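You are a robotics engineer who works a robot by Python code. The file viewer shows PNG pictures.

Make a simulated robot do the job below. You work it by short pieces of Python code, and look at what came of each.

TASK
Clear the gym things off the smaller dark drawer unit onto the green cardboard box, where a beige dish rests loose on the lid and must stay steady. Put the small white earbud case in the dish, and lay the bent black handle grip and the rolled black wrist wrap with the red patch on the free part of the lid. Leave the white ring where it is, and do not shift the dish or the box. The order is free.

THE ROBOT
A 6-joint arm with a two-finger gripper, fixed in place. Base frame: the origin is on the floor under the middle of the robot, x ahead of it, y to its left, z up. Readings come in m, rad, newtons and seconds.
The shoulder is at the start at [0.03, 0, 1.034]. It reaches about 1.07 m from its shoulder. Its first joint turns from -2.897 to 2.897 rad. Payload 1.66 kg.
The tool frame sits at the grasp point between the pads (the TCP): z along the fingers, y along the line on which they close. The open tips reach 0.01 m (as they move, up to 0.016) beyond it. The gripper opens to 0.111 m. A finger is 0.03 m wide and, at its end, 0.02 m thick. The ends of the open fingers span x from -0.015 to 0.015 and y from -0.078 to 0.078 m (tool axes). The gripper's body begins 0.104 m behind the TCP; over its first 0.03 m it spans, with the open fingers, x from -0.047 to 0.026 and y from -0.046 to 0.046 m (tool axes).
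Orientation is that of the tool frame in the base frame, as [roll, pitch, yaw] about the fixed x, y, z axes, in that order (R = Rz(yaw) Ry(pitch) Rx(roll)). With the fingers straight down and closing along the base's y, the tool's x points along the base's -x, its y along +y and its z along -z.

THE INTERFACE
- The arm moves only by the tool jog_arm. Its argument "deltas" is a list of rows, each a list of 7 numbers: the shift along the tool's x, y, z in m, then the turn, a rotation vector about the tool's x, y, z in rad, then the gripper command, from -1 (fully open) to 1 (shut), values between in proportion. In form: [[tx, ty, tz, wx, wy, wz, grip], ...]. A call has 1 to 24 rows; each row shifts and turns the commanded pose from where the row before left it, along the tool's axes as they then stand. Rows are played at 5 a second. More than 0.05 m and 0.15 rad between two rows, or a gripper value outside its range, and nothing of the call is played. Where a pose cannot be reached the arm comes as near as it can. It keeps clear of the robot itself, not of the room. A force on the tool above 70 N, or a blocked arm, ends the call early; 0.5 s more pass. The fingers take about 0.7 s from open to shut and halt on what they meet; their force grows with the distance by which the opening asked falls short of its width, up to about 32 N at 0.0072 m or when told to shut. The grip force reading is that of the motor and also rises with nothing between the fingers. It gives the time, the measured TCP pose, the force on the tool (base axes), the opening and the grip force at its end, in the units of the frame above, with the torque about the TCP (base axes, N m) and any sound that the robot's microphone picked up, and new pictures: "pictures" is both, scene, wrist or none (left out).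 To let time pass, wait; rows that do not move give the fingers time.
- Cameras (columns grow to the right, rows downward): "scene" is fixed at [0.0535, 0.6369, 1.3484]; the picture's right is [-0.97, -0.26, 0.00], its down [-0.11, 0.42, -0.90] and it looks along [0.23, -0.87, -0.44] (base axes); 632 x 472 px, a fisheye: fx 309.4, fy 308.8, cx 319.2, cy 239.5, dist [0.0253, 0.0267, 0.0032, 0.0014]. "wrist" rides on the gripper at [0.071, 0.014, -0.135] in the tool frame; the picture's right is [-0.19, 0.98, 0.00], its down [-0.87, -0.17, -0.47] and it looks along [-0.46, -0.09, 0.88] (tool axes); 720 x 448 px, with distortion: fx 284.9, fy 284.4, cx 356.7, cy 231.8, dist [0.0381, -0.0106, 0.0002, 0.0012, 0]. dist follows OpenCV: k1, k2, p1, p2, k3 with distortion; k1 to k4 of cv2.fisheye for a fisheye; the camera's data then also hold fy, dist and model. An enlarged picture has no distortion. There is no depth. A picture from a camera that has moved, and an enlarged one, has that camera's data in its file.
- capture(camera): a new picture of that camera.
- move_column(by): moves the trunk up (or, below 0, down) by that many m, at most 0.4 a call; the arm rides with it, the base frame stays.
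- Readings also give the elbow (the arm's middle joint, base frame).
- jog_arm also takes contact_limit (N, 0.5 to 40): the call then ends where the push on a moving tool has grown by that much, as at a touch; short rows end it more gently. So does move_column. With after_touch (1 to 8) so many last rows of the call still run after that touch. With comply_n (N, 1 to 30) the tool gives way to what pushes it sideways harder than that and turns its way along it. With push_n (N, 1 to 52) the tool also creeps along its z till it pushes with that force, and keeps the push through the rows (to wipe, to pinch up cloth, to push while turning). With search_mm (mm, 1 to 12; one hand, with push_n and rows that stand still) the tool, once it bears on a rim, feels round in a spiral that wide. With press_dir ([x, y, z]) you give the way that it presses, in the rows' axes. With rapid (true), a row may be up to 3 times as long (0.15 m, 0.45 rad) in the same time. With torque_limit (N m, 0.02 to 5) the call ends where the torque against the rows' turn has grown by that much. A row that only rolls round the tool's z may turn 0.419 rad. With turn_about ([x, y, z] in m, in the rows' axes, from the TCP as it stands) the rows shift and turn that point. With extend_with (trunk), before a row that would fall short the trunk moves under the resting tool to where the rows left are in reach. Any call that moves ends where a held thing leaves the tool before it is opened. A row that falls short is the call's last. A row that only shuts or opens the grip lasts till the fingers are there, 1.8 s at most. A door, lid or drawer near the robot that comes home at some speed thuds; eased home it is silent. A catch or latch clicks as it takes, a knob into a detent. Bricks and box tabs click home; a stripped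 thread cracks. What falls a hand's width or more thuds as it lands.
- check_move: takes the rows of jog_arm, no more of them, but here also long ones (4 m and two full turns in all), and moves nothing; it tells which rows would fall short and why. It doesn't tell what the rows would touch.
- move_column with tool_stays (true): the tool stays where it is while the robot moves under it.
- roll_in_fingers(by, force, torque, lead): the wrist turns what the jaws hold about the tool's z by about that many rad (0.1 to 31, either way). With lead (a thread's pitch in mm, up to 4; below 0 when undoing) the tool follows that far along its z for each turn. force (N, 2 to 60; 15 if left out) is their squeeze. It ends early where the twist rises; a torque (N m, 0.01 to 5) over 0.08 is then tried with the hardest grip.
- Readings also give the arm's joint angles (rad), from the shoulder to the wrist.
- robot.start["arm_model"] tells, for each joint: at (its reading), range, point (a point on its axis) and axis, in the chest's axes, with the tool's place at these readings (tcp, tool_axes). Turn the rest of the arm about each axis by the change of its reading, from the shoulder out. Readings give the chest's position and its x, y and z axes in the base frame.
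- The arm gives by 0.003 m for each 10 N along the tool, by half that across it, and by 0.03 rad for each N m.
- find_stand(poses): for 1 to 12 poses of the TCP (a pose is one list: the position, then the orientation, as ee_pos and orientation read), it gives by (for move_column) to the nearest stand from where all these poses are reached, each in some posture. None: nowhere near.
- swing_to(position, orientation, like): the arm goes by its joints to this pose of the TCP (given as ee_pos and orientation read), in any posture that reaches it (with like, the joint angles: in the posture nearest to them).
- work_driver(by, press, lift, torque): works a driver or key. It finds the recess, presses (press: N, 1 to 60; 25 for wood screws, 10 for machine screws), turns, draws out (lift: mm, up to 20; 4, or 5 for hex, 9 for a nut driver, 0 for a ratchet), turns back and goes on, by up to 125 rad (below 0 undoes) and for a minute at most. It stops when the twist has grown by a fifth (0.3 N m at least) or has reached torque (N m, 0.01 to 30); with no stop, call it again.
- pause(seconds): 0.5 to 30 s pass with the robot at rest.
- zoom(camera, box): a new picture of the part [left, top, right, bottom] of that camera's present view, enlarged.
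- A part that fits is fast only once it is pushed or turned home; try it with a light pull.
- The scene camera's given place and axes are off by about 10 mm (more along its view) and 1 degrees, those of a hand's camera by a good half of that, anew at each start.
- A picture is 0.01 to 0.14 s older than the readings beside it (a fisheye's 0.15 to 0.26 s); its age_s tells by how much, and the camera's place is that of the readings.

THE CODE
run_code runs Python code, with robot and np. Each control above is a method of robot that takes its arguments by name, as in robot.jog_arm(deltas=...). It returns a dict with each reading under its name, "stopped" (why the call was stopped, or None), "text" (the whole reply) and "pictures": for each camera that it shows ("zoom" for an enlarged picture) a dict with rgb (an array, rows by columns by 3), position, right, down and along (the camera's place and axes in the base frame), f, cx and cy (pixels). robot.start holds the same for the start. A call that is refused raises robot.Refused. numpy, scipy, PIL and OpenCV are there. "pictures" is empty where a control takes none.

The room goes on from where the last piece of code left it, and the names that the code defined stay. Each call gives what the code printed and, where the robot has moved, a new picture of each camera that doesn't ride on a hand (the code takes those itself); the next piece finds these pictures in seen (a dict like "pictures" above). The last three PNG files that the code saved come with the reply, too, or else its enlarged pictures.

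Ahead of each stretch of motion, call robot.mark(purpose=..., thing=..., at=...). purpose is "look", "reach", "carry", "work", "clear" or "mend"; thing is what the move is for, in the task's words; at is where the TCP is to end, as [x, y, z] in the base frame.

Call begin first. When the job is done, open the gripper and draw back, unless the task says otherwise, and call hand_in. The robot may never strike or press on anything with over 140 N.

Request:
begin()

```text
The code runs in /workdir/runs/start0.
time_s: 0.0
ee_pos: [0.46, -0.1886, 0.9531]
orientation: [3.141, -0.001, 3.141]
wrist_force: [0.0, 0.0, -0.1]
torque: [0.0, 0.0, -0.04]
opening: 0.111
finger_force: 0.1
joint angles: [0.414, 0.23, 0.0, 2.175, 0.0, 1.571, -0.414]
elbow: [0.1074, -0.0334, 1.3992]
trunk travel left (down, up): [-0.031, 0.559]
chest position: [0.0, -0.0004, 1.0343]
chest axes: [[1.0, 0.0, 0.0], [0.0, 1.0, 0.0], [0.0, 0.0, 1.0]]
at 0 s; pictures: scene
```

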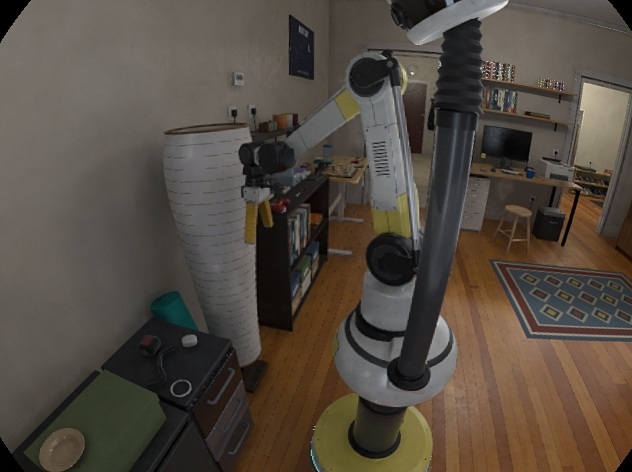

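```python
import json
from PIL import Image
print({k:v for k,v in robot.start.items() if k not in('pictures',)})
sc=robot.start['pictures']['scene']; print({k:v for k,v in sc.items() if k!='rgb'})
z1=robot.zoom(camera='scene',box=[110,310,250,415])
z2=robot.zoom(camera='scene',box=[10,350,190,472])
w=robot.capture(camera='wrist')
for n,r in (('z1',z1),('z2',z2),('w0',w)):
    for k,p in r['pictures'].items():
        print(n,k,p['rgb'].shape,{a:b for a,b in p.items() if a!='rgb'})
        Image.fromarray(p['rgb']).save(n+'.png')
```

```text
{'stopped': None, 'text': 'time_s: 0.0\nee_pos: [0.46, -0.1886, 0.9531]\norientation: [3.141, -0.001, 3.141]\nwrist_force: [0.0, 0.0, -0.1]\ntorque: [0.0, 0.0, -0.04]\nopening: 0.111\nfinger_force: 0.1\njoint angles: [0.414, 0.23, 0.0, 2.175, 0.0, 1.571, -0.414]\nelbow: [0.1074, -0.0334, 1.3992]\ntrunk travel left (down, up): [-0.031, 0.559]\nchest position: [0.0, -0.0004, 1.0343]\nchest axes: [[1.0, 0.0, 0.0], [0.0, 1.0, 0.0], [0.0, 0.0, 1.0]]', 'time_s': 0.0, 'ee_pos': [0.46, -0.1886, 0.9531], 'orientation': [3.141, -0.001, 3.141], 'wrist_force': [0.0, 0.0, -0.1], 'torque': [0.0, 0.0, -0.04], 'opening': 0.111, 'finger_force': 0.1, 'joint angles': [0.414, 0.23, 0.0, 2.175, 0.0, 1.571, -0.414], 'elbow': [0.1074, -0.0334, 1.3992], 'trunk travel left (down, up)': [-0.031, 0.559], 'chest position': [0.0, -0.0004, 1.0343], 'chest axes': [[1.0, 0.0, 0.0], [0.0, 1.0, 0.0], [0.0, 0.0, 1.0]], 'arm_model': {'at': [0.41312, 0.23056, 0.0, 2.17468, -0.00017, 1.5708, -0.41312], 'range': [[-2.86234, 2.86234], [-0.90757, 1.46608], [0.0, 0.0], [0.48869, 2.9147], [-2.86234, 2.86234], [-2.00713, 2.00713], [-3.00197, 3.00197]], 'point': [[0.03, 0.0, -0.1675], [0.03, 0.0, 0.0], [0.0535, -0.0103, 0.1093], [0.1084, -0.0344, 0.3645], [0.3689, -0.1486, 0.1682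], [0.4605, -0.1887, 0.1682], [0.4605, -0.1887, 0.1032]], 'axis': [[0.0, 0.0, -1.0], [0.0, 0.0, 0.0], [0.0, 0.0, 0.0], [0.0, 0.0, 0.0], [0.9159, -0.4015, 0.0], [0.4015, 0.9159, -0.0001], [0.0, -0.0001, -1.0]], 'slides': [False, False, False, False, False, False, False], 'tcp': [0.4605, -0.1888, -0.0816], 'tool_axes': [[-1.0, 0.0, 0.0], [0.0, 1.0, -0.0001], [0.0, -0.0001, -1.0]]}}
{'position': array([0.0535, 0.6369, 1.3484]), 'right': array([-0.9653, -0.2612,  0.    ]), 'down': array([-0.1147,  0.424 , -0.8984]), 'along': array([ 0.2346, -0.8672, -0.4392]), 'f': 309.4, 'cx': 319.2, 'cy': 239.5, 'fy': 308.8, 'dist': array([0.0253, 0.0267, 0.0032, 0.0014]), 'model': 'fisheye', 'age_s': 0.195}
z1 zoom (632, 632, 3) {'position': array([0.0535, 0.6369, 1.3484]), 'right': array([-0.9653, -0.2612,  0.    ]), 'down': array([-0.1147,  0.424 , -0.8984]), 'along': array([ 0.2346, -0.8672, -0.4392]), 'f': 976.2, 'cx': 857.3, 'cy': -159.4, 'age_s': 0.195}
z2 zoom (632, 632, 3) {'position': array([0.0535, 0.6369, 1.3484]), 'right': array([-0.9653, -0.2612,  0.    ]), 'down': array([-0.1147,  0.424 , -0.8984]), 'along': array([ 0.2346, -0.8672, -0.4392]), 'f': 361.0, 'cx': 774.1, 'cy': -142.4, 'age_s': 0.195}
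w0 wrist (448, 720, 3) {'position': array([ 0.3886, -0.1751,  1.0874]), 'right': array([1.904e-01, 9.817e-01, 7.000e-04]), 'down': array([ 0.8652, -0.1682,  0.4723]), 'along': array([ 0.4638, -0.0893, -0.8814]), 'f': 284.9, 'cx': 356.7, 'cy': 231.8, 'fy': 284.4, 'dist': array([ 0.0381, -0.0106,  0.0002,  0.0012,  0.    ]), 'model': 'radial', 'age_s': 0.099}
at 0 s; pictures: z1.png, z2.png, w0.png
```

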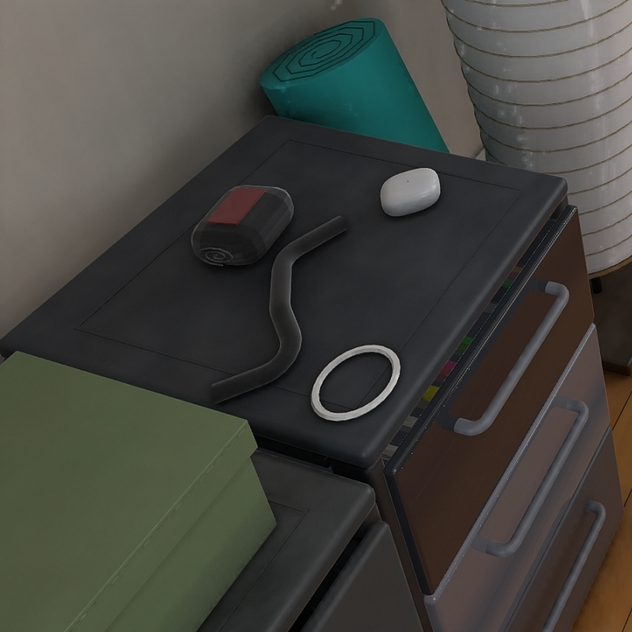

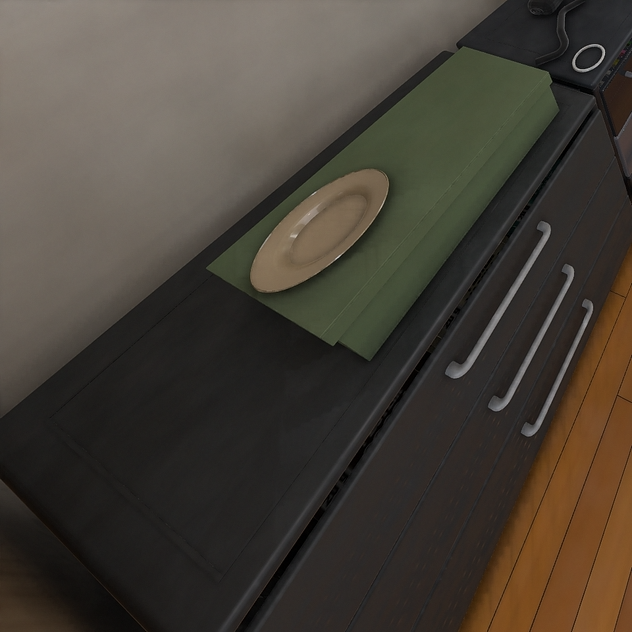

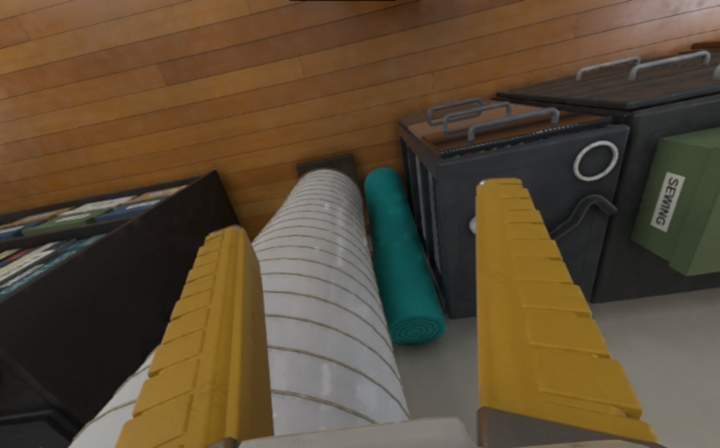

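```python
import cv2
from scipy.spatial.transform import Rotation as Rot
def ray(p,u,v):
    fx=p['f']; fy=p.get('fy',fx)
    K=np.array([[fx,0,p['cx']],[0,fy,p['cy']],[0,0,1.]])
    pt=np.array([[[u,v]]],float)
    if p.get('model')=='fisheye': xy=cv2.fisheye.undistortPoints(pt,K,np.array(p['dist'],float))[0,0]
    elif 'dist' in p: xy=cv2.undistortPoints(pt,K,np.array(p['dist'],float))[0,0]
    else: xy=np.array([(u-p['cx'])/fx,(v-p['cy'])/fy])
    d=xy[0]*np.array(p['right'])+xy[1]*np.array(p['down'])+np.array(p['along'])
    return np.array(p['position'],float),d/np.linalg.norm(d)
def onz(p,u,v,z):
    o,d=ray(p,u,v); return o+d*(z-o[2])/d[2]
def tri(obs):
    A=np.zeros((3,3));b=np.zeros(3);rs=[ray(*o) for o in obs]
    for o,d in rs:
        M=np.eye(3)-np.outer(d,d);A+=M;b+=M@o
    X=np.linalg.solve(A,b)
    return X,[float(np.linalg.norm(np.cross(X-o,d))) for o,d in rs]
def proj(p,X):
    X=np.atleast_2d(X).astype(float)
    Rm=np.array([p['right'],p['down'],p['along']])
    c=(X-np.array(p['position']))@Rm.T
    fx=p['f']; fy=p.get('fy',fx)
    K=np.array([[fx,0,p['cx']],[0,fy,p['cy']],[0,0,1.]])
    if p.get('model')=='fisheye': return cv2.fisheye.projectPoints(c[None],np.zeros(3),np.zeros(3),K,np.array(p['dist'],float))[0][0]
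    return cv2.projectPoints(c,np.zeros(3),np.zeros(3),K,np.array(p.get('dist',np.zeros(5)),float))[0][:,0]
def zoom(cam,box,name=None):
    p=robot.zoom(camera=cam,box=[int(b) for b in box])['pictures']['zoom']
    if name: Image.fromarray(p['rgb']).save(name+'.png')
    return p
def bright(p,name,g=0.6,scale=1):
    a=(255*(p['rgb']/255.)**g).astype(np.uint8)
    if scale!=1: a=cv2.resize(a,None,fx=scale,fy=scale,interpolation=cv2.INTER_CUBIC)
    Image.fromarray(a).save(name+'.png')
np.set_printoptions(precision=4,suppress=True)
Z1=z1['pictures']['zoom'];Z2=z2['pictures']['zoom'];W0=w['pictures']['wrist']
WZ=zoom('wrist',[530,100,720,290]); bright(WZ,'wz',0.7)
WZb=zoom('wrist',[390,90,640,340]); bright(WZb,'wzb',0.7)
bright(Z1,'z1',0.7)
```

```text
at 0 s; pictures: wz.png, wzb.png, z1.png
```

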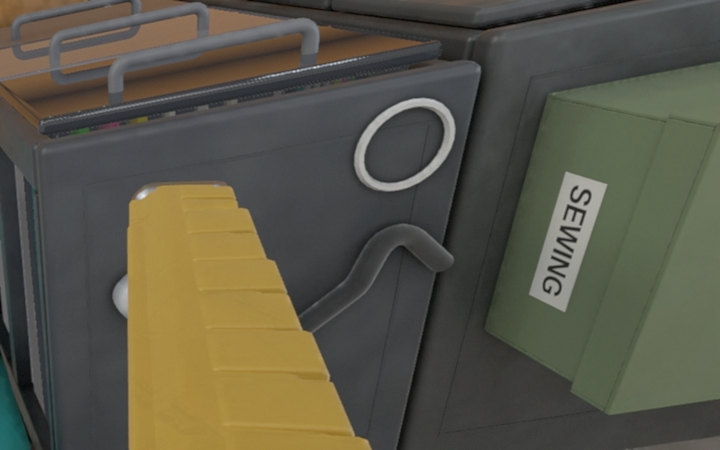

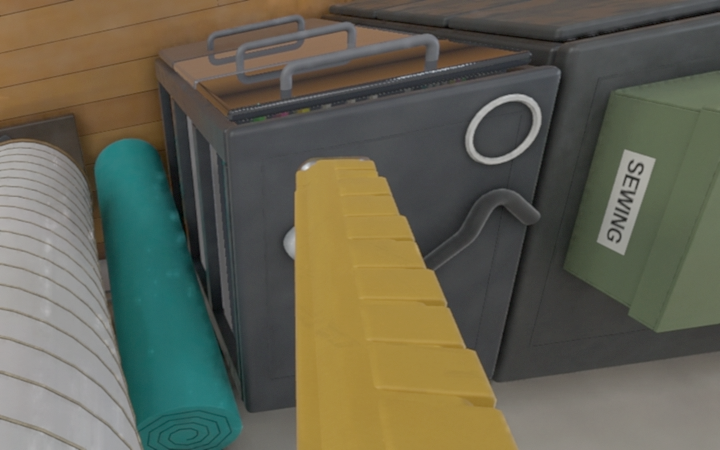

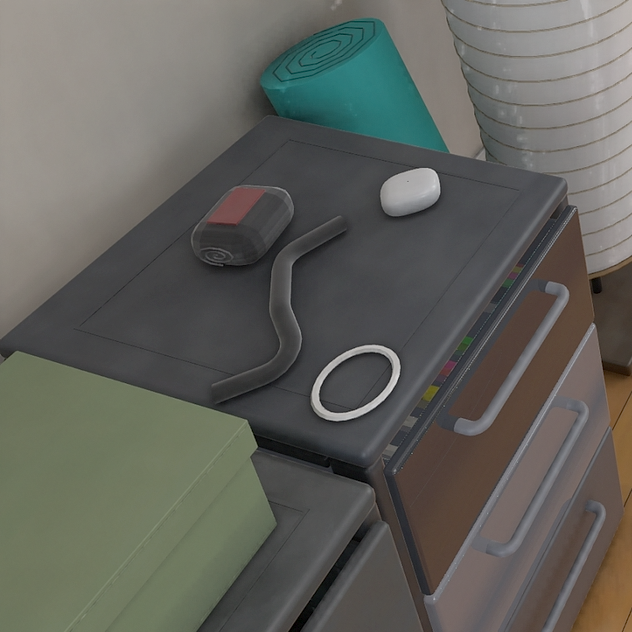

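```python
print('ring',tri([(Z1,356,382),(WZ,405,144)]))
print('inlay corner',tri([(Z1,519,190),(WZ,84,184)]))
print('inlay corner2',tri([(Z1,366,413),(WZ,428,124)]))
print('grip end',tri([(Z1,212,394),(WZ,446,263)]))
print('box bottom corner',tri([(Z1,276,524),(WZ,550,95)]))
print('lid far corner',tri([(Z1,17,352),(WZ,608,414)]))
print('lid near corner',tri([(Z1,247,419),(WZ,716,125)]))
print('lid near low corner',tri([(Z1,257,447),(WZ,668,116)]))
```

```text
ring (array([0.6054, 0.2219, 0.5666]), [0.0033940080071249257, 0.003394008007124979])
inlay corner (array([ 0.5981, -0.0152,  0.5539]), [0.005950017160925638, 0.005950017160925571])
inlay corner2 (array([0.5899, 0.2387, 0.559 ]), [0.0022184578749070115, 0.002218457874907097])
grip end (array([0.7102, 0.2666, 0.5745]), [0.00180568671965744, 0.0018056867196574013])
box bottom corner (array([0.5906, 0.3294, 0.5566]), [0.002804189569890565, 0.0028041895698907786])
lid far corner (array([0.7994, 0.3252, 0.6737]), [0.00018897867847284398, 0.00018897867847285807])
lid near corner (array([0.585 , 0.3225, 0.673 ]), [0.003060714466003987, 0.003060714466004235])
lid near low corner (array([0.5855, 0.324 , 0.644 ]), [0.0021453341511927728, 0.0021453341511927437])
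at 0 s; pictures: none, as the robot has not moved
```

```python
for n,uv in dict(lidA=(207,268),lidB=(333,345),lidC=(548,72),lidD=(463,47),dish=(323,232)).items(): print(n,onz(Z2,*uv,0.674))
ZE=zoom('scene',[176,327,204,355]); bright(ZE,'ze',0.8)
ZW=zoom('scene',[132,328,168,364]); bright(ZW,'zw',0.55)
ZG=zoom('scene',[132,334,192,394]); bright(ZG,'zg',0.55)
print(onz(Z1,410,192,0.572),onz(Z1,243,225,0.585))
for uv in [(345,222),(290,252),(280,300),(291,335),(279,369),(212,394)]: print(onz(Z1,*uv,0.572))
```

```text
lidA [0.8018 0.6485 0.674 ]
lidB [0.5675 0.6469 0.674 ]
lidC [0.5881 0.3237 0.674 ]
lidD [0.7988 0.3261 0.674 ]
dish [0.7038 0.5872 0.674 ]
[0.7006 0.0312 0.572 ] [0.8207 0.121  0.585 ]
[0.7377 0.0823 0.572 ]
[0.7629 0.1274 0.572 ]
[0.7304 0.1747 0.572 ]
[0.693 0.202 0.572]
[0.6779 0.2317 0.572 ]
[0.7146 0.2651 0.572 ]
at 0 s; pictures: ze.png, zw.png, zg.png
```

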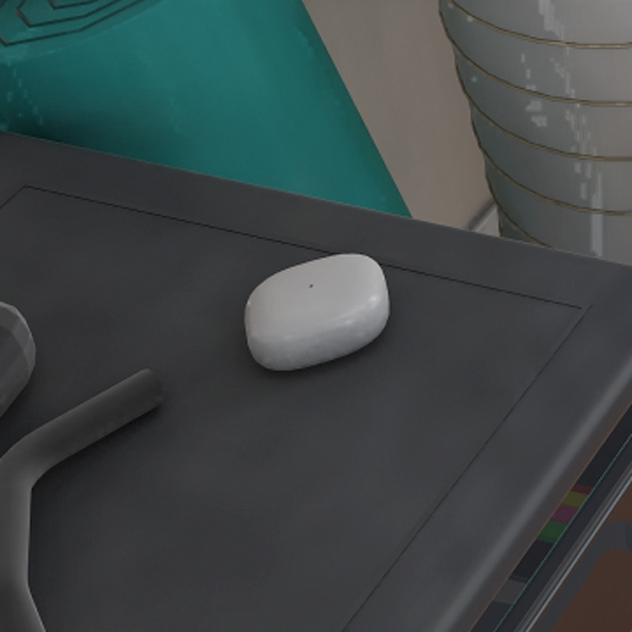

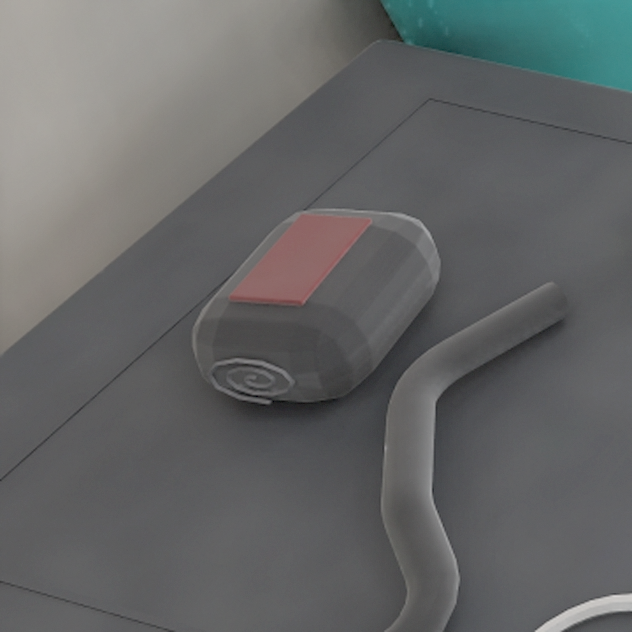

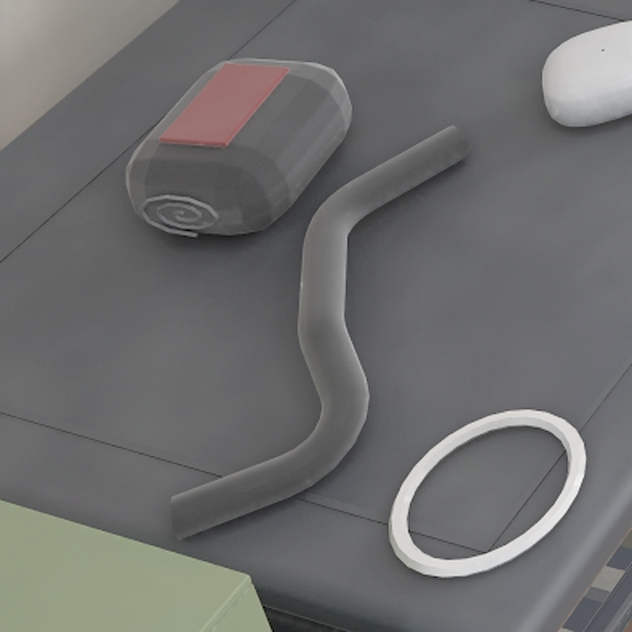

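```python
def ortho(p,x0,x1,y0,y1,z,res=0.0005,g=0.65,grid=0.05):
    # image: up = +x, left = +y
    xs=np.arange(x1,x0,-res); ys=np.arange(y1,y0,-res)
    Y,X=np.meshgrid(ys,xs)
    uv=proj(p,np.c_[X.ravel(),Y.ravel(),np.full(X.size,z)]).reshape(X.shape+(2,)).astype(np.float32)
    a=cv2.remap(p['rgb'],uv[...,0],uv[...,1],cv2.INTER_CUBIC)
    a=(255*(a/255.)**g).astype(np.uint8).copy()
    b=a.copy()
    for x in np.arange(np.ceil(x0/grid)*grid,x1,grid):
        r=int(round((x1-x)/res)); cv2.line(b,(0,r),(a.shape[1],r),(0,255,255),1); cv2.putText(a,'%.2f'%x,(2,r-2),0,0.4,(255,255,0),1);cv2.putText(b,'%.2f'%x,(2,r-2),0,0.4,(255,255,0),1)
    for y in np.arange(np.ceil(y0/grid)*grid,y1,grid):
        c=int(round((y1-y)/res)); cv2.line(b,(c,0),(c,a.shape[0]),(0,255,255),1); cv2.putText(a,'%.2f'%y,(c+2,12),0,0.4,(255,255,0),1);cv2.putText(b,'%.2f'%y,(c+2,12),0,0.4,(255,255,0),1)
    return cv2.addWeighted(a,0.75,b,0.25,0)
Image.fromarray(ortho(Z1,0.52,0.98,-0.1,0.35,0.572,0.0006)).save('o1.png')
Image.fromarray(ortho(Z2,0.52,0.98,0.28,0.72,0.674,0.0006)).save('o2.png')
R0=np.diag([-1.,1,-1])
def Rt(yaw,lean=0,az=0):
    # yaw about vertical of the start pose, then fingers lean by 'lean' toward azimuth az (deg)
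    Rm=Rot.from_euler('z',yaw,degrees=True).as_matrix()@R0
    a=np.radians(az); ax=np.array([np.sin(a),-np.cos(a),0])
    return Rot.from_rotvec(ax*np.radians(lean)).as_matrix()@Rm
def eul(Rm): return Rot.from_matrix(Rm).as_euler('xyz')
print(Rt(0,20,0)[:,2])
def fs(P,Rm):
    r=robot.find_stand(poses=[list(map(float,P))+list(map(float,eul(Rm)))]); return r['text']
for lean in (0,10,15,20,25,30):
    print(lean,'dish',fs([0.70,0.587,0.70],Rt(40,lean,41)))
for lean in (0,5,10,15,20):
    print(lean,'wrap',fs([0.82,0.121,0.58],Rt(0,lean,8)))
print('ear',fs([0.70,0.03,0.573],Rt(40)))
print('grip',fs([0.72,0.18,0.573],Rt(-40)))
```

```text
[ 0.342   0.     -0.9397]
0 dish by: None
10 dish by: None
15 dish by: None
20 dish by: None
25 dish by: None
30 dish by: 0.0
0 wrap by: None
5 wrap by: None
10 wrap by: None
15 wrap by: None
20 wrap by: None
ear by: 0.0
grip by: None
at 0 s; pictures: scene, o1.png, o2.png
```

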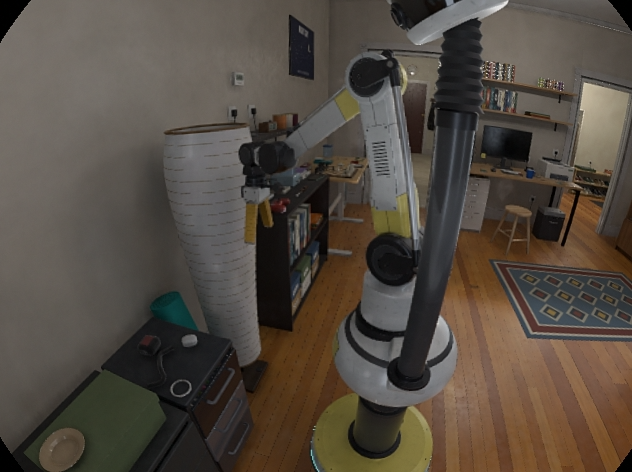

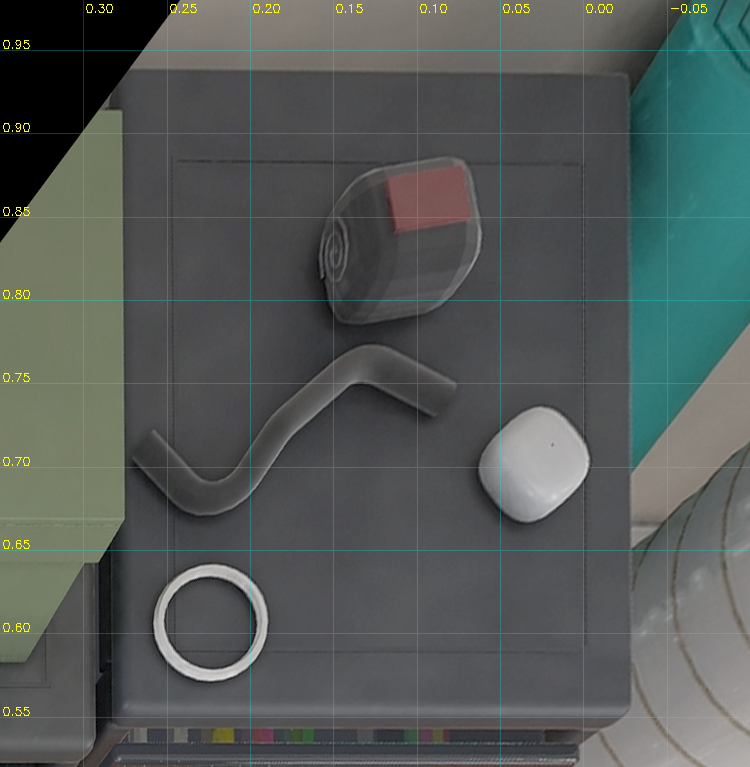

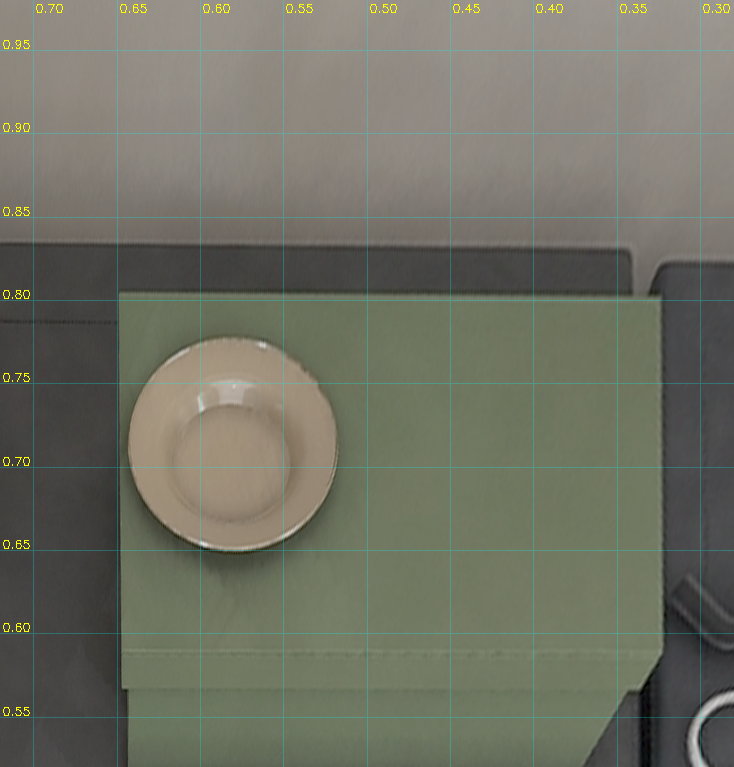

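```python
for z in (0.54,0.573,0.62,0.66,0.70,0.76):
    lo,hi=0.6,0.9; lo2=None
    for i in range(9):
        m=(lo+hi)/2
        t=fs([0.03+m,0,z],Rt(0))
        if t.strip()=='by: 0.0': lo=m
        else: hi=m
    print('wrist z',z+0.25,'rmax',round(lo,4),'dist',np.hypot(lo,z+0.25-1.0343), fs([0.03+lo+0.004,0,z],Rt(0)))
ZL=zoom('scene',[140,110,290,260],'zl'); ZL2=zoom('scene',[150,250,290,400],'zl2')
ZD=zoom('scene',[34,422,92,472],'zd')
```

```text
wrist z 0.79 rmax 0.6703 dist 0.7134432967351015 by: None
wrist z 0.823 rmax 0.7113 dist 0.7420481058637747 by: None
wrist z 0.87 rmax 0.7529 dist 0.7706475227487906 by: None
wrist z 0.91 rmax 0.7682 dist 0.7781558435920815 by: None
wrist z 0.95 rmax 0.7734 dist 0.7780180309004734 by: None
wrist z 1.01 rmax 0.7775 dist 0.777918687083283 by: None
at 0 s; pictures: scene, zl.png, zl2.png, zd.png
```

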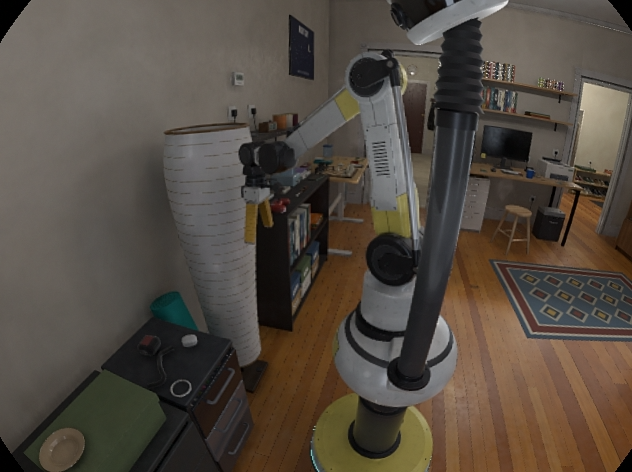

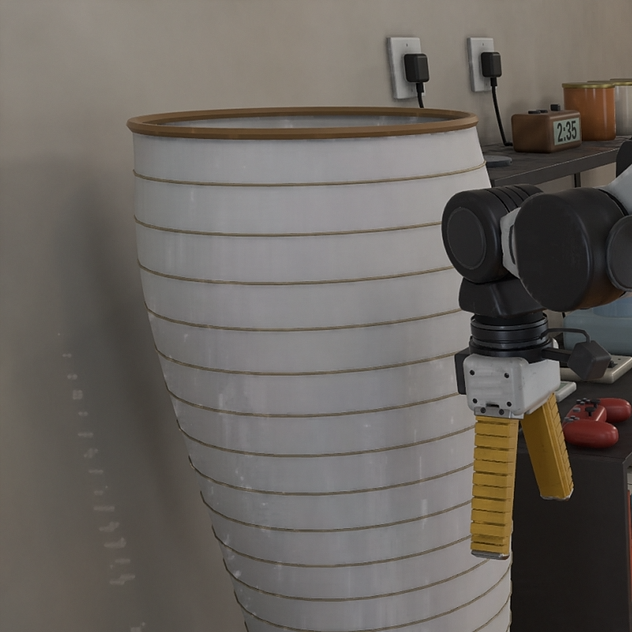

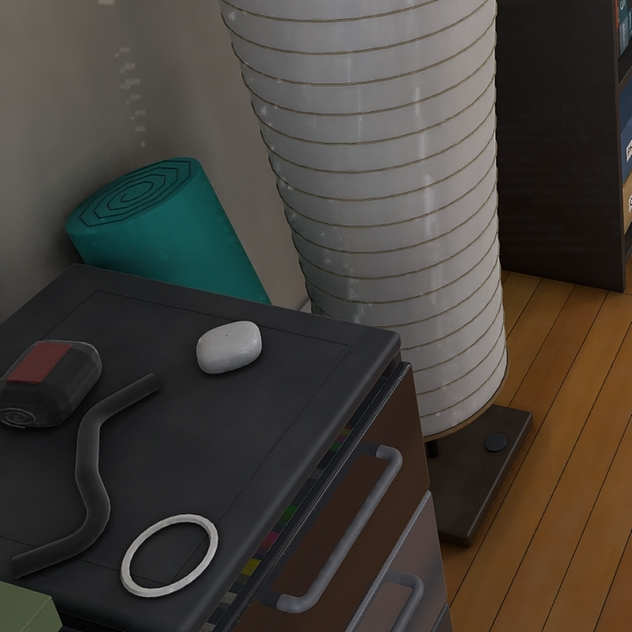

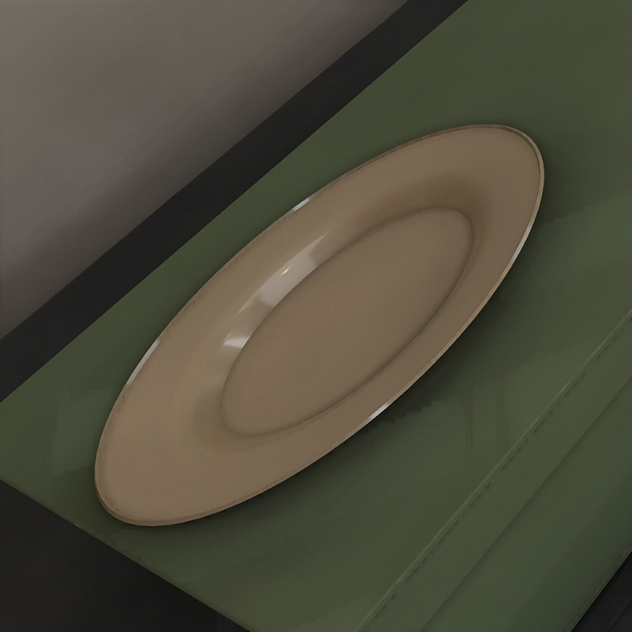

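```python
def bear(p,u,v):
    o,d=ray(p,u,v); return np.arctan2(d[1],d[0])
b1=[bear(ZL,128,124),bear(ZL,478,120)]; b2=[bear(W0,252,243),bear(W0,400,380)]
print(np.degrees(b1),np.degrees(b2),np.degrees([bear(W0,75,440),bear(W0,365,220),bear(ZL,160,360)]))
o1=sc['position'][:2];o2=W0['position'][:2]
a1=np.mean(b1);a2=np.mean([bear(W0,75,440),bear(W0,408,415)])
t=np.linalg.solve(np.array([[np.cos(a1),-np.cos(a2)],[np.sin(a1),-np.sin(a2)]]),o2-o1)
print('lamp',o1+t[0]*np.array([np.cos(a1),np.sin(a1)]),t[0]*np.sin(abs(b1[0]-a1)),t[0]*np.sin(abs(bear(ZL,160,360)-a1)))
from scipy.optimize import least_squares
def circ(p,pts,z):
    X=np.array([onz(p,*q,z)[:2] for q in pts])
    r=least_squares(lambda c:np.linalg.norm(X-c[:2],axis=1)-c[2],[*X.mean(0),0.05]); return r.x,np.abs(r.fun).max()
rim=[(95,475),(140,526),(260,492),(380,413),(525,240),(545,175),(490,124),(400,146),(300,201),(150,345)]
flo=[(224,410),(255,435),(330,412),(440,305),(471,235),(440,208),(350,240),(260,328)]
for z in (0.677,0.685,0.69,0.695): print(z,circ(ZD,rim,z),circ(ZD,flo,z))
# earbud case silhouette
g=cv2.cvtColor(ZE['rgb'],cv2.COLOR_RGB2GRAY); m=np.zeros_like(g); m[240:385,230:400]=(g[240:385,230:400]>72)
cs=max(cv2.findContours(m,cv2.RETR_EXTERNAL,cv2.CHAIN_APPROX_NONE)[0],key=len)[:,0].astype(float)
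DIRS=np.array([[np.cos(a),np.sin(a)] for a in np.linspace(0,2*np.pi,48,endpoint=False)])
def sq(c,a,yaw,e1,e2):
    u,v=np.meshgrid(np.linspace(-np.pi,np.pi,120),np.linspace(-np.pi/2,np.pi/2,41)); f=lambda x,e:np.sign(x)*np.abs(x)**e
    P=np.c_[(a[0]*f(np.cos(v),e1)*f(np.cos(u),e2)).ravel(),(a[1]*f(np.cos(v),e1)*f(np.sin(u),e2)).ravel(),(a[2]*f(np.sin(v),e1)).ravel()]
    return P@Rot.from_euler('z',yaw).as_matrix().T+c
csE=cs
def res(x): return (proj(ZE,sq([x[0],x[1],0.56+x[4]],x[2:5],x[5],x[6],x[7]))@DIRS.T).max(0)-(csE@DIRS.T).max(0)
for y0 in (0.8,-0.8):
    r=least_squares(res,[0.70,0.03,0.03,0.023,0.011,y0,0.6,0.6],x_scale=[.01]*5+[.3]*3); print(r.x,np.degrees(r.x[5]),r.cost)
```

```text
[-47.0361 -62.3277] [-46.7737  -1.7532] [-52.1546  -7.0662 -46.0693]
lamp [ 0.7617 -0.3627] 0.1629905147626643 0.18345367588293934
0.677 (array([0.7101, 0.5808, 0.063 ]), np.float64(0.0011482105080314123)) (array([0.6986, 0.5818, 0.0352]), np.float64(0.0015579419982254261))
0.685 (array([0.7023, 0.5815, 0.0623]), np.float64(0.0011345291205293317)) (array([0.6909, 0.5825, 0.0348]), np.float64(0.0015393784952768552))
0.69 (array([0.6974, 0.5819, 0.0618]), np.float64(0.0011259782529580986)) (array([0.6861, 0.5829, 0.0345]), np.float64(0.0015277763061449512))
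0.695 (array([0.6925, 0.5823, 0.0614]), np.float64(0.0011174273857334285)) (array([0.6813, 0.5833, 0.0343]), np.float64(0.0015161741167087142))
[0.6944 0.036  0.0278 0.0155 0.0208 0.6582 0.8214 0.5562] 37.709789088765724 13.896937371789633
[ 0.6944  0.036   0.0155  0.0278  0.0208 -0.9124  0.8227  0.555 ] -52.276860439330655 13.871261095945382
at 0 s; pictures: none, as the robot has not moved
```

```python
from scipy.spatial.transform import Slerp
from scipy.interpolate import make_interp_spline, BSpline
S=dict(last=robot.start,g=-1.0)
def pose():
    r=S['last']; return np.array(r['ee_pos'],float),Rot.from_euler('xyz',r['orientation']).as_matrix()
def G(op): return float(np.clip(1-2*op/0.111,-1,1))
def torows(Ps,Rs,gs):
    p,Rm=pose(); rows=[]
    for P,Rn,g in zip(Ps,Rs,gs):
        rows.append([*map(float,Rm.T@(P-p)),*map(float,Rot.from_matrix(Rm.T@Rn).as_rotvec()),float(g)]); p,Rm=P,Rn
    return rows
def plan(ctrl,Rn=None,g=None,step=0.04,rstep=0.12,rspan=(0,1),gspan=(0,1),n=None):
    # smooth path from the present pose along the control polygon ctrl, eased at both ends
    p,Rm=pose(); Rn=Rm if Rn is None else Rn; g=S['g'] if g is None else g
    C=np.vstack([p,np.atleast_2d(ctrl)]); k=min(2,len(C)-1)
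    kn=np.r_[[0]*k,np.linspace(0,1,len(C)-k+1),[1]*k]
    X=BSpline(kn,C,k)(np.linspace(0,1,600)); s=np.r_[0,np.cumsum(np.linalg.norm(np.diff(X,axis=0),axis=1))]; L=s[-1]; s/=L
    sl=Slerp([0,1],Rot.from_matrix([Rm,Rn]))
    for N in range(n or 2,80):
        t=(np.arange(N)+0.5); v=np.minimum(1,np.minimum(t,N-t)/2.5+0.1); u=np.cumsum(v)/v.sum()
        Ps=np.array([np.interp(u,s,X[:,i]) for i in range(3)]).T
        Rs=sl(np.clip((u-rspan[0])/(rspan[1]-rspan[0]),0,1)).as_matrix()
        gs=S['g']+(g-S['g'])*np.clip((u-gspan[0])/(gspan[1]-gspan[0]),0,1)
        rows=torows(Ps,Rs,gs); A=np.array(rows)
        if np.linalg.norm(A[:,:3],axis=1).max()<=step and np.linalg.norm(A[:,3:6],axis=1).max()<=rstep: break
    S['Ps']=Ps;S['Rs']=Rs
    return rows
def run(rows,**kw):
    r=robot.jog_arm(deltas=rows,**kw); S['last']=r; S['g']=rows[-1][6]; print(r['text']); return r
def chk(rows): print(len(rows),'rows:',robot.check_move(deltas=rows)['text'])
RE=Rt(40,31,40); PE=np.array([0.698,0.033,0.585])
robot.mark(purpose='reach',thing='small white earbud case',at=PE.tolist())
S['last']=robot.move_column(by=-0.03); print(S['last']['text'])
rows=plan([PE-0.17*RE[:,2],PE-0.09*RE[:,2]],RE,G(0.078),rspan=(0,0.92)); 
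c=robot.check_move(deltas=rows); print(c)
```

```text
time_s: 1.1
ee_pos: [0.4593, -0.1884, 0.9236]
orientation: [3.141, -0.001, 3.141]
wrist_force: [-0.8, 1.0, 0.4]
torque: [0.0, 0.01, -0.01]
opening: 0.111
finger_force: 0.1
joint angles: [0.414, 0.23, 0.0, 2.173, 0.0, 1.571, -0.414]
elbow: [0.1068, -0.0333, 1.3694]
trunk travel left (down, up): [-0.001, 0.589]
chest position: [0.0002, -0.0006, 1.0035]
chest axes: [[1.0, 0.0, -0.0001], [0.0, 1.0, 0.0], [0.0001, 0.0, 1.0]]
{'stopped': None, 'text': 'every row is in reach', 'every row is in reach': '', 'pictures': {}}
at 1 s; pictures: scene
```

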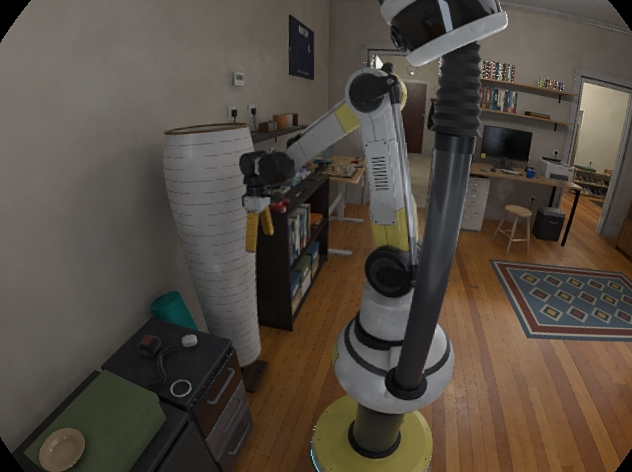

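```python
for lean in (26,28,29,30,31): print(lean,fs([0.698,0.583,0.702],Rt(41,lean,41)))
r=run(rows)
W1=robot.capture(camera='wrist')['pictures']['wrist']; bright(W1,'w1',0.75,1.5)
```

```text
26 by: None
28 by: 0.0
29 by: 0.0
30 by: 0.0
31 by: 0.0
time_s: 3.8
ee_pos: [0.6654, 0.0038, 0.6607]
orientation: [3.14, 0.54, -2.441]
wrist_force: [0.7, -1.0, 0.3]
torque: [0.02, -0.01, 0.01]
opening: 0.0778
finger_force: 1.0
joint angles: [0.147, 1.026, 0.0, 2.78, 0.424, 1.223, -0.923]
elbow: [0.3481, -0.0445, 1.1976]
joints allow a turn about the tool's z of: [3.84, -2.094]
trunk travel left (down, up): [-0.001, 0.589]
chest position: [0.0002, -0.0007, 1.0034]
chest axes: [[1.0, 0.0, -0.0002], [0.0, 1.0, 0.0001], [0.0002, -0.0001, 1.0]]
at 4 s; pictures: scene, w1.png
```

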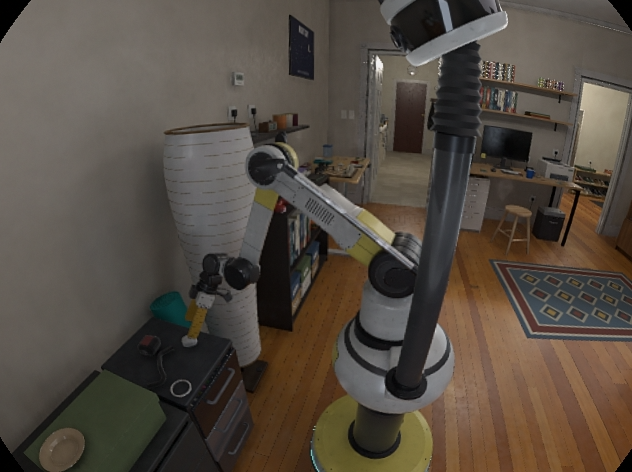

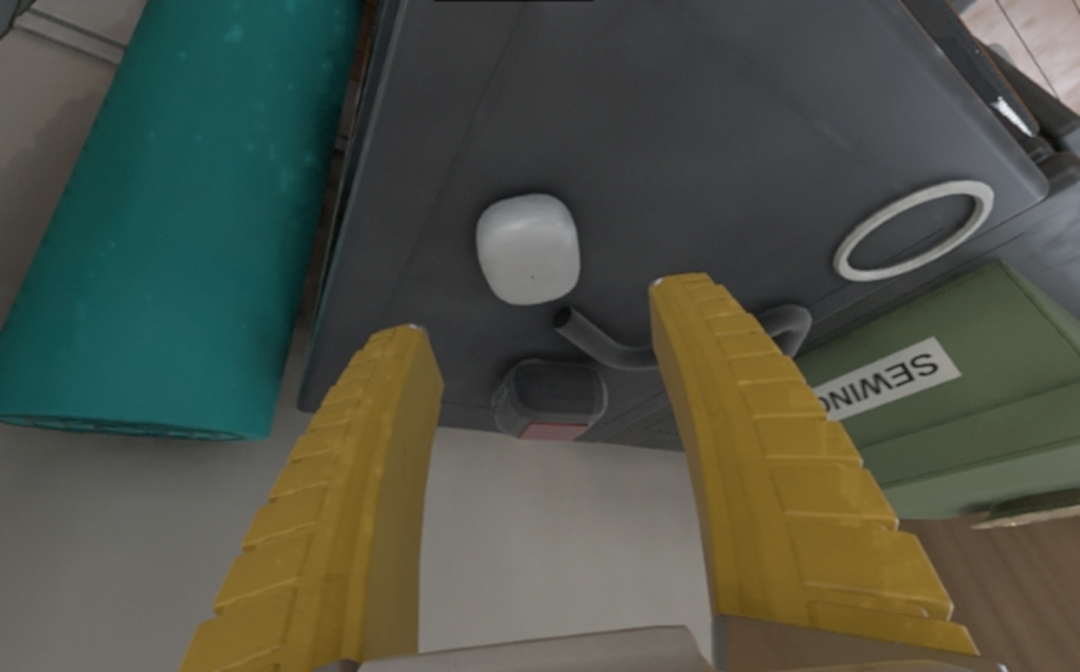

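```python
WE=zoom('wrist',[280,115,430,235]); bright(WE,'we',0.8)
WR=zoom('wrist',[520,90,720,360]); bright(WR,'wr',0.7)
WW=zoom('wrist',[300,195,450,305]); bright(WW,'ww',0.6)
ZF=zoom('scene',[170,280,240,355]); 
```

```text
at 4 s; pictures: we.png, wr.png, ww.png
```

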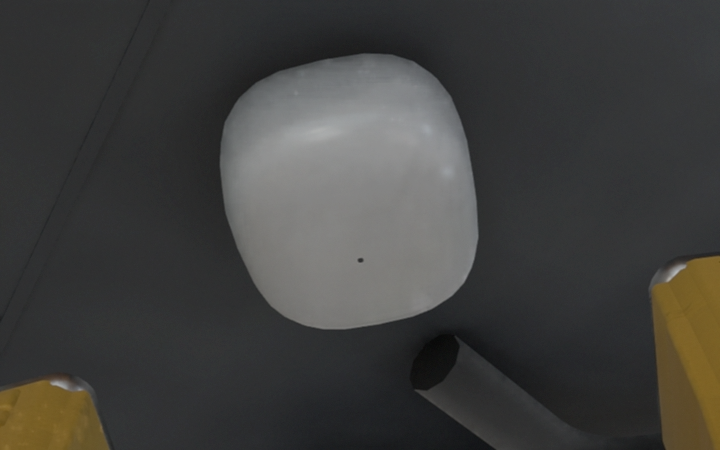

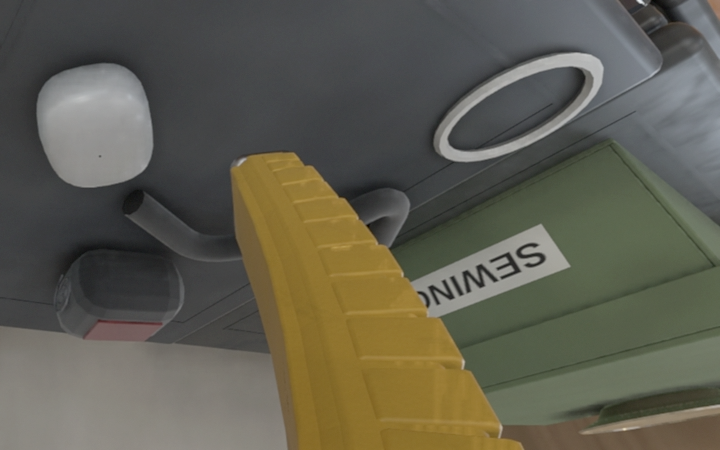

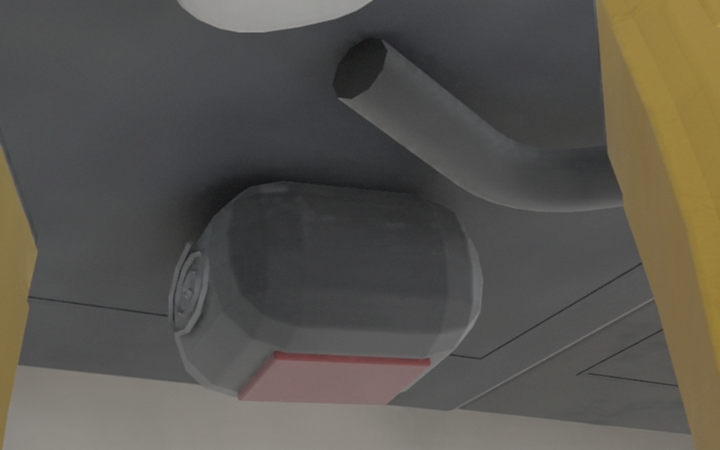

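```python
def tp(r): return np.array(r['ee_pos'],float),Rot.from_euler('xyz',r['orientation']).as_matrix()
def isscene(p): return np.linalg.norm(np.array(p['position'])-sc['position'])<1e-3
def corr(p,x):
    e=x[:6] if isscene(p) else x[6:12]
    M=np.array([p['right'],p['down'],p['along']]).T; U,_,Vt=np.linalg.svd(M); M=U@Vt
    q=dict(p); q['position']=np.array(p['position'])+M@e[:3]; M2=M@Rot.from_rotvec(e[3:]).as_matrix()
    q['right'],q['down'],q['along']=M2.T; return q
OBS=dict(dot=[(ZE,311,286),(WE,360.5,260)],
 pfp=[(ZW,231,297),(WW,386,403)],pnp=[(ZW,303,301),(WW,429,363)],pnm=[(ZW,372,220),(WW,275,357)],pfm=[(ZW,301,215),(WW,239,399)],
 inp=[(ZG,490,552),(WZ,428,124),(WR,552,103)],inm=[(ZE,586,308),(WZ,84,184)],ifp=[(Z1,76,330),(WW,481,358)],
 bb=[(Z1,276,524),(WZ,550,95),(WR,611,140)],l1=[(WZ,565,171),(WR,541,224)],l2=[(WZ,607,184),(WR,570,266)],
 lf=[(Z1,17,352),(WZ,608,414)],ln=[(ZG,249,574),(WZ,716,125)])
T0=tp(robot.start);T1=pose()
def tool2w(T,q): return T[0]+T[1]@np.array(q)
def ba(OBS,extra=None):
    names=list(OBS); X0=np.concatenate([tri(OBS[n])[0] for n in names])
    def f(x):
        R_=[x[:3]/[.007,.007,.012],x[3:6]/0.012,x[6:9]/[.004,.004,.007],x[9:12]/0.007]; P={n:x[12+3*i:15+3*i] for i,n in enumerate(names)}
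        for n in names:
            for p,u,v in OBS[n]:
                o,d=ray(corr(p,x),u,v); D=P[n]-o; L=np.linalg.norm(D); R_.append(np.cross(D,d)/(0.0003+0.0012*L))
        R_.append(np.array([P['inp'][2]-P['inm'][2],P['inp'][2]-P['ifp'][2],P['lf'][2]-P['ln'][2]])/0.0005)
        R_.append((P['l1'][:2]-P['l2'][:2])/0.0005)
        if extra: R_.append(extra(x,P))
        return np.concatenate(R_)
    r=least_squares(f,np.r_[np.zeros(12),X0],x_scale=0.01)
    sd=np.sqrt(np.diag(np.linalg.inv(r.jac.T@r.jac)))
    print('cost',r.cost,r.x[:12],sd[:12])
    for i,n in enumerate(names): print(n,r.x[12+3*i:15+3*i],sd[12+3*i:15+3*i])
    return r.x[:12]
XC=ba(OBS)
def overlay(p,pts,name,g=0.7,scale=1):
    a=(255*(p['rgb']/255.)**g).astype(np.uint8).copy(); a=cv2.resize(a,None,fx=scale,fy=scale,interpolation=cv2.INTER_CUBIC)
    for q,col in ((p,(255,0,0)),(corr(p,XC),(0,255,0))):
        for u,v in proj(q,np.array(pts)): cv2.circle(a,(int(round((u+.5)*scale-.5)),int(round((v+.5)*scale-.5))),2,col,-1)
    Image.fromarray(a).save(name+'.png')
overlay(W0,[tool2w(T0,[sx*.015,sy*.0555,.01]) for sx in(-1,1) for sy in (-1,1)],'ov0',scale=1.5)
WF=zoom('wrist',[230,140,500,300])
overlay(WF,[tool2w(T1,[sx*.015,sy*.039,.013]) for sx in(-1,1) for sy in (-1,1)],'ov1',scale=1.5)
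overlay(ZL,[tool2w(T0,[sx*.015,sy*y,z]) for sx in(-1,1) for sy in (-1,1) for y,z in ((.0555,.01),(.078,.003))],'ov2',scale=1.5)
```

```text
cost 4.596825098431223 [ 0.005  -0.0028  0.0106  0.013   0.01   -0.0006 -0.0002 -0.0008  0.0037
  0.0063 -0.0017  0.0012] [0.0058 0.0058 0.0086 0.0058 0.006  0.0055 0.0032 0.0034 0.0042 0.004
 0.0055 0.0044]
dot [0.6785 0.0162 0.6086] [0.003  0.0038 0.0046]
pfp [0.809  0.1253 0.6285] [0.0034 0.0044 0.0041]
pnp [0.7808 0.1195 0.6282] [0.0032 0.0043 0.0041]
pnm [0.7887 0.0774 0.6283] [0.0035 0.0042 0.0042]
pfm [0.8177 0.083  0.6283] [0.0037 0.0043 0.0042]
inp [0.5805 0.2197 0.5794] [0.0021 0.0041 0.004 ]
inm [ 0.5788 -0.0269  0.5794] [0.0024 0.0035 0.0041]
ifp [0.8706 0.2211 0.5795] [0.0034 0.0048 0.0041]
bb [0.5785 0.3077 0.5718] [0.002  0.0045 0.0039]
l1 [0.6277 0.3076 0.5997] [0.002  0.0047 0.0039]
l2 [0.6277 0.3076 0.6297] [0.002  0.0047 0.0037]
lf [0.782  0.3032 0.6846] [0.0031 0.0048 0.0038]
ln [0.5743 0.3011 0.6845] [0.0023 0.0043 0.0038]
at 4 s; pictures: ov0.png, ov1.png, ov2.png
```

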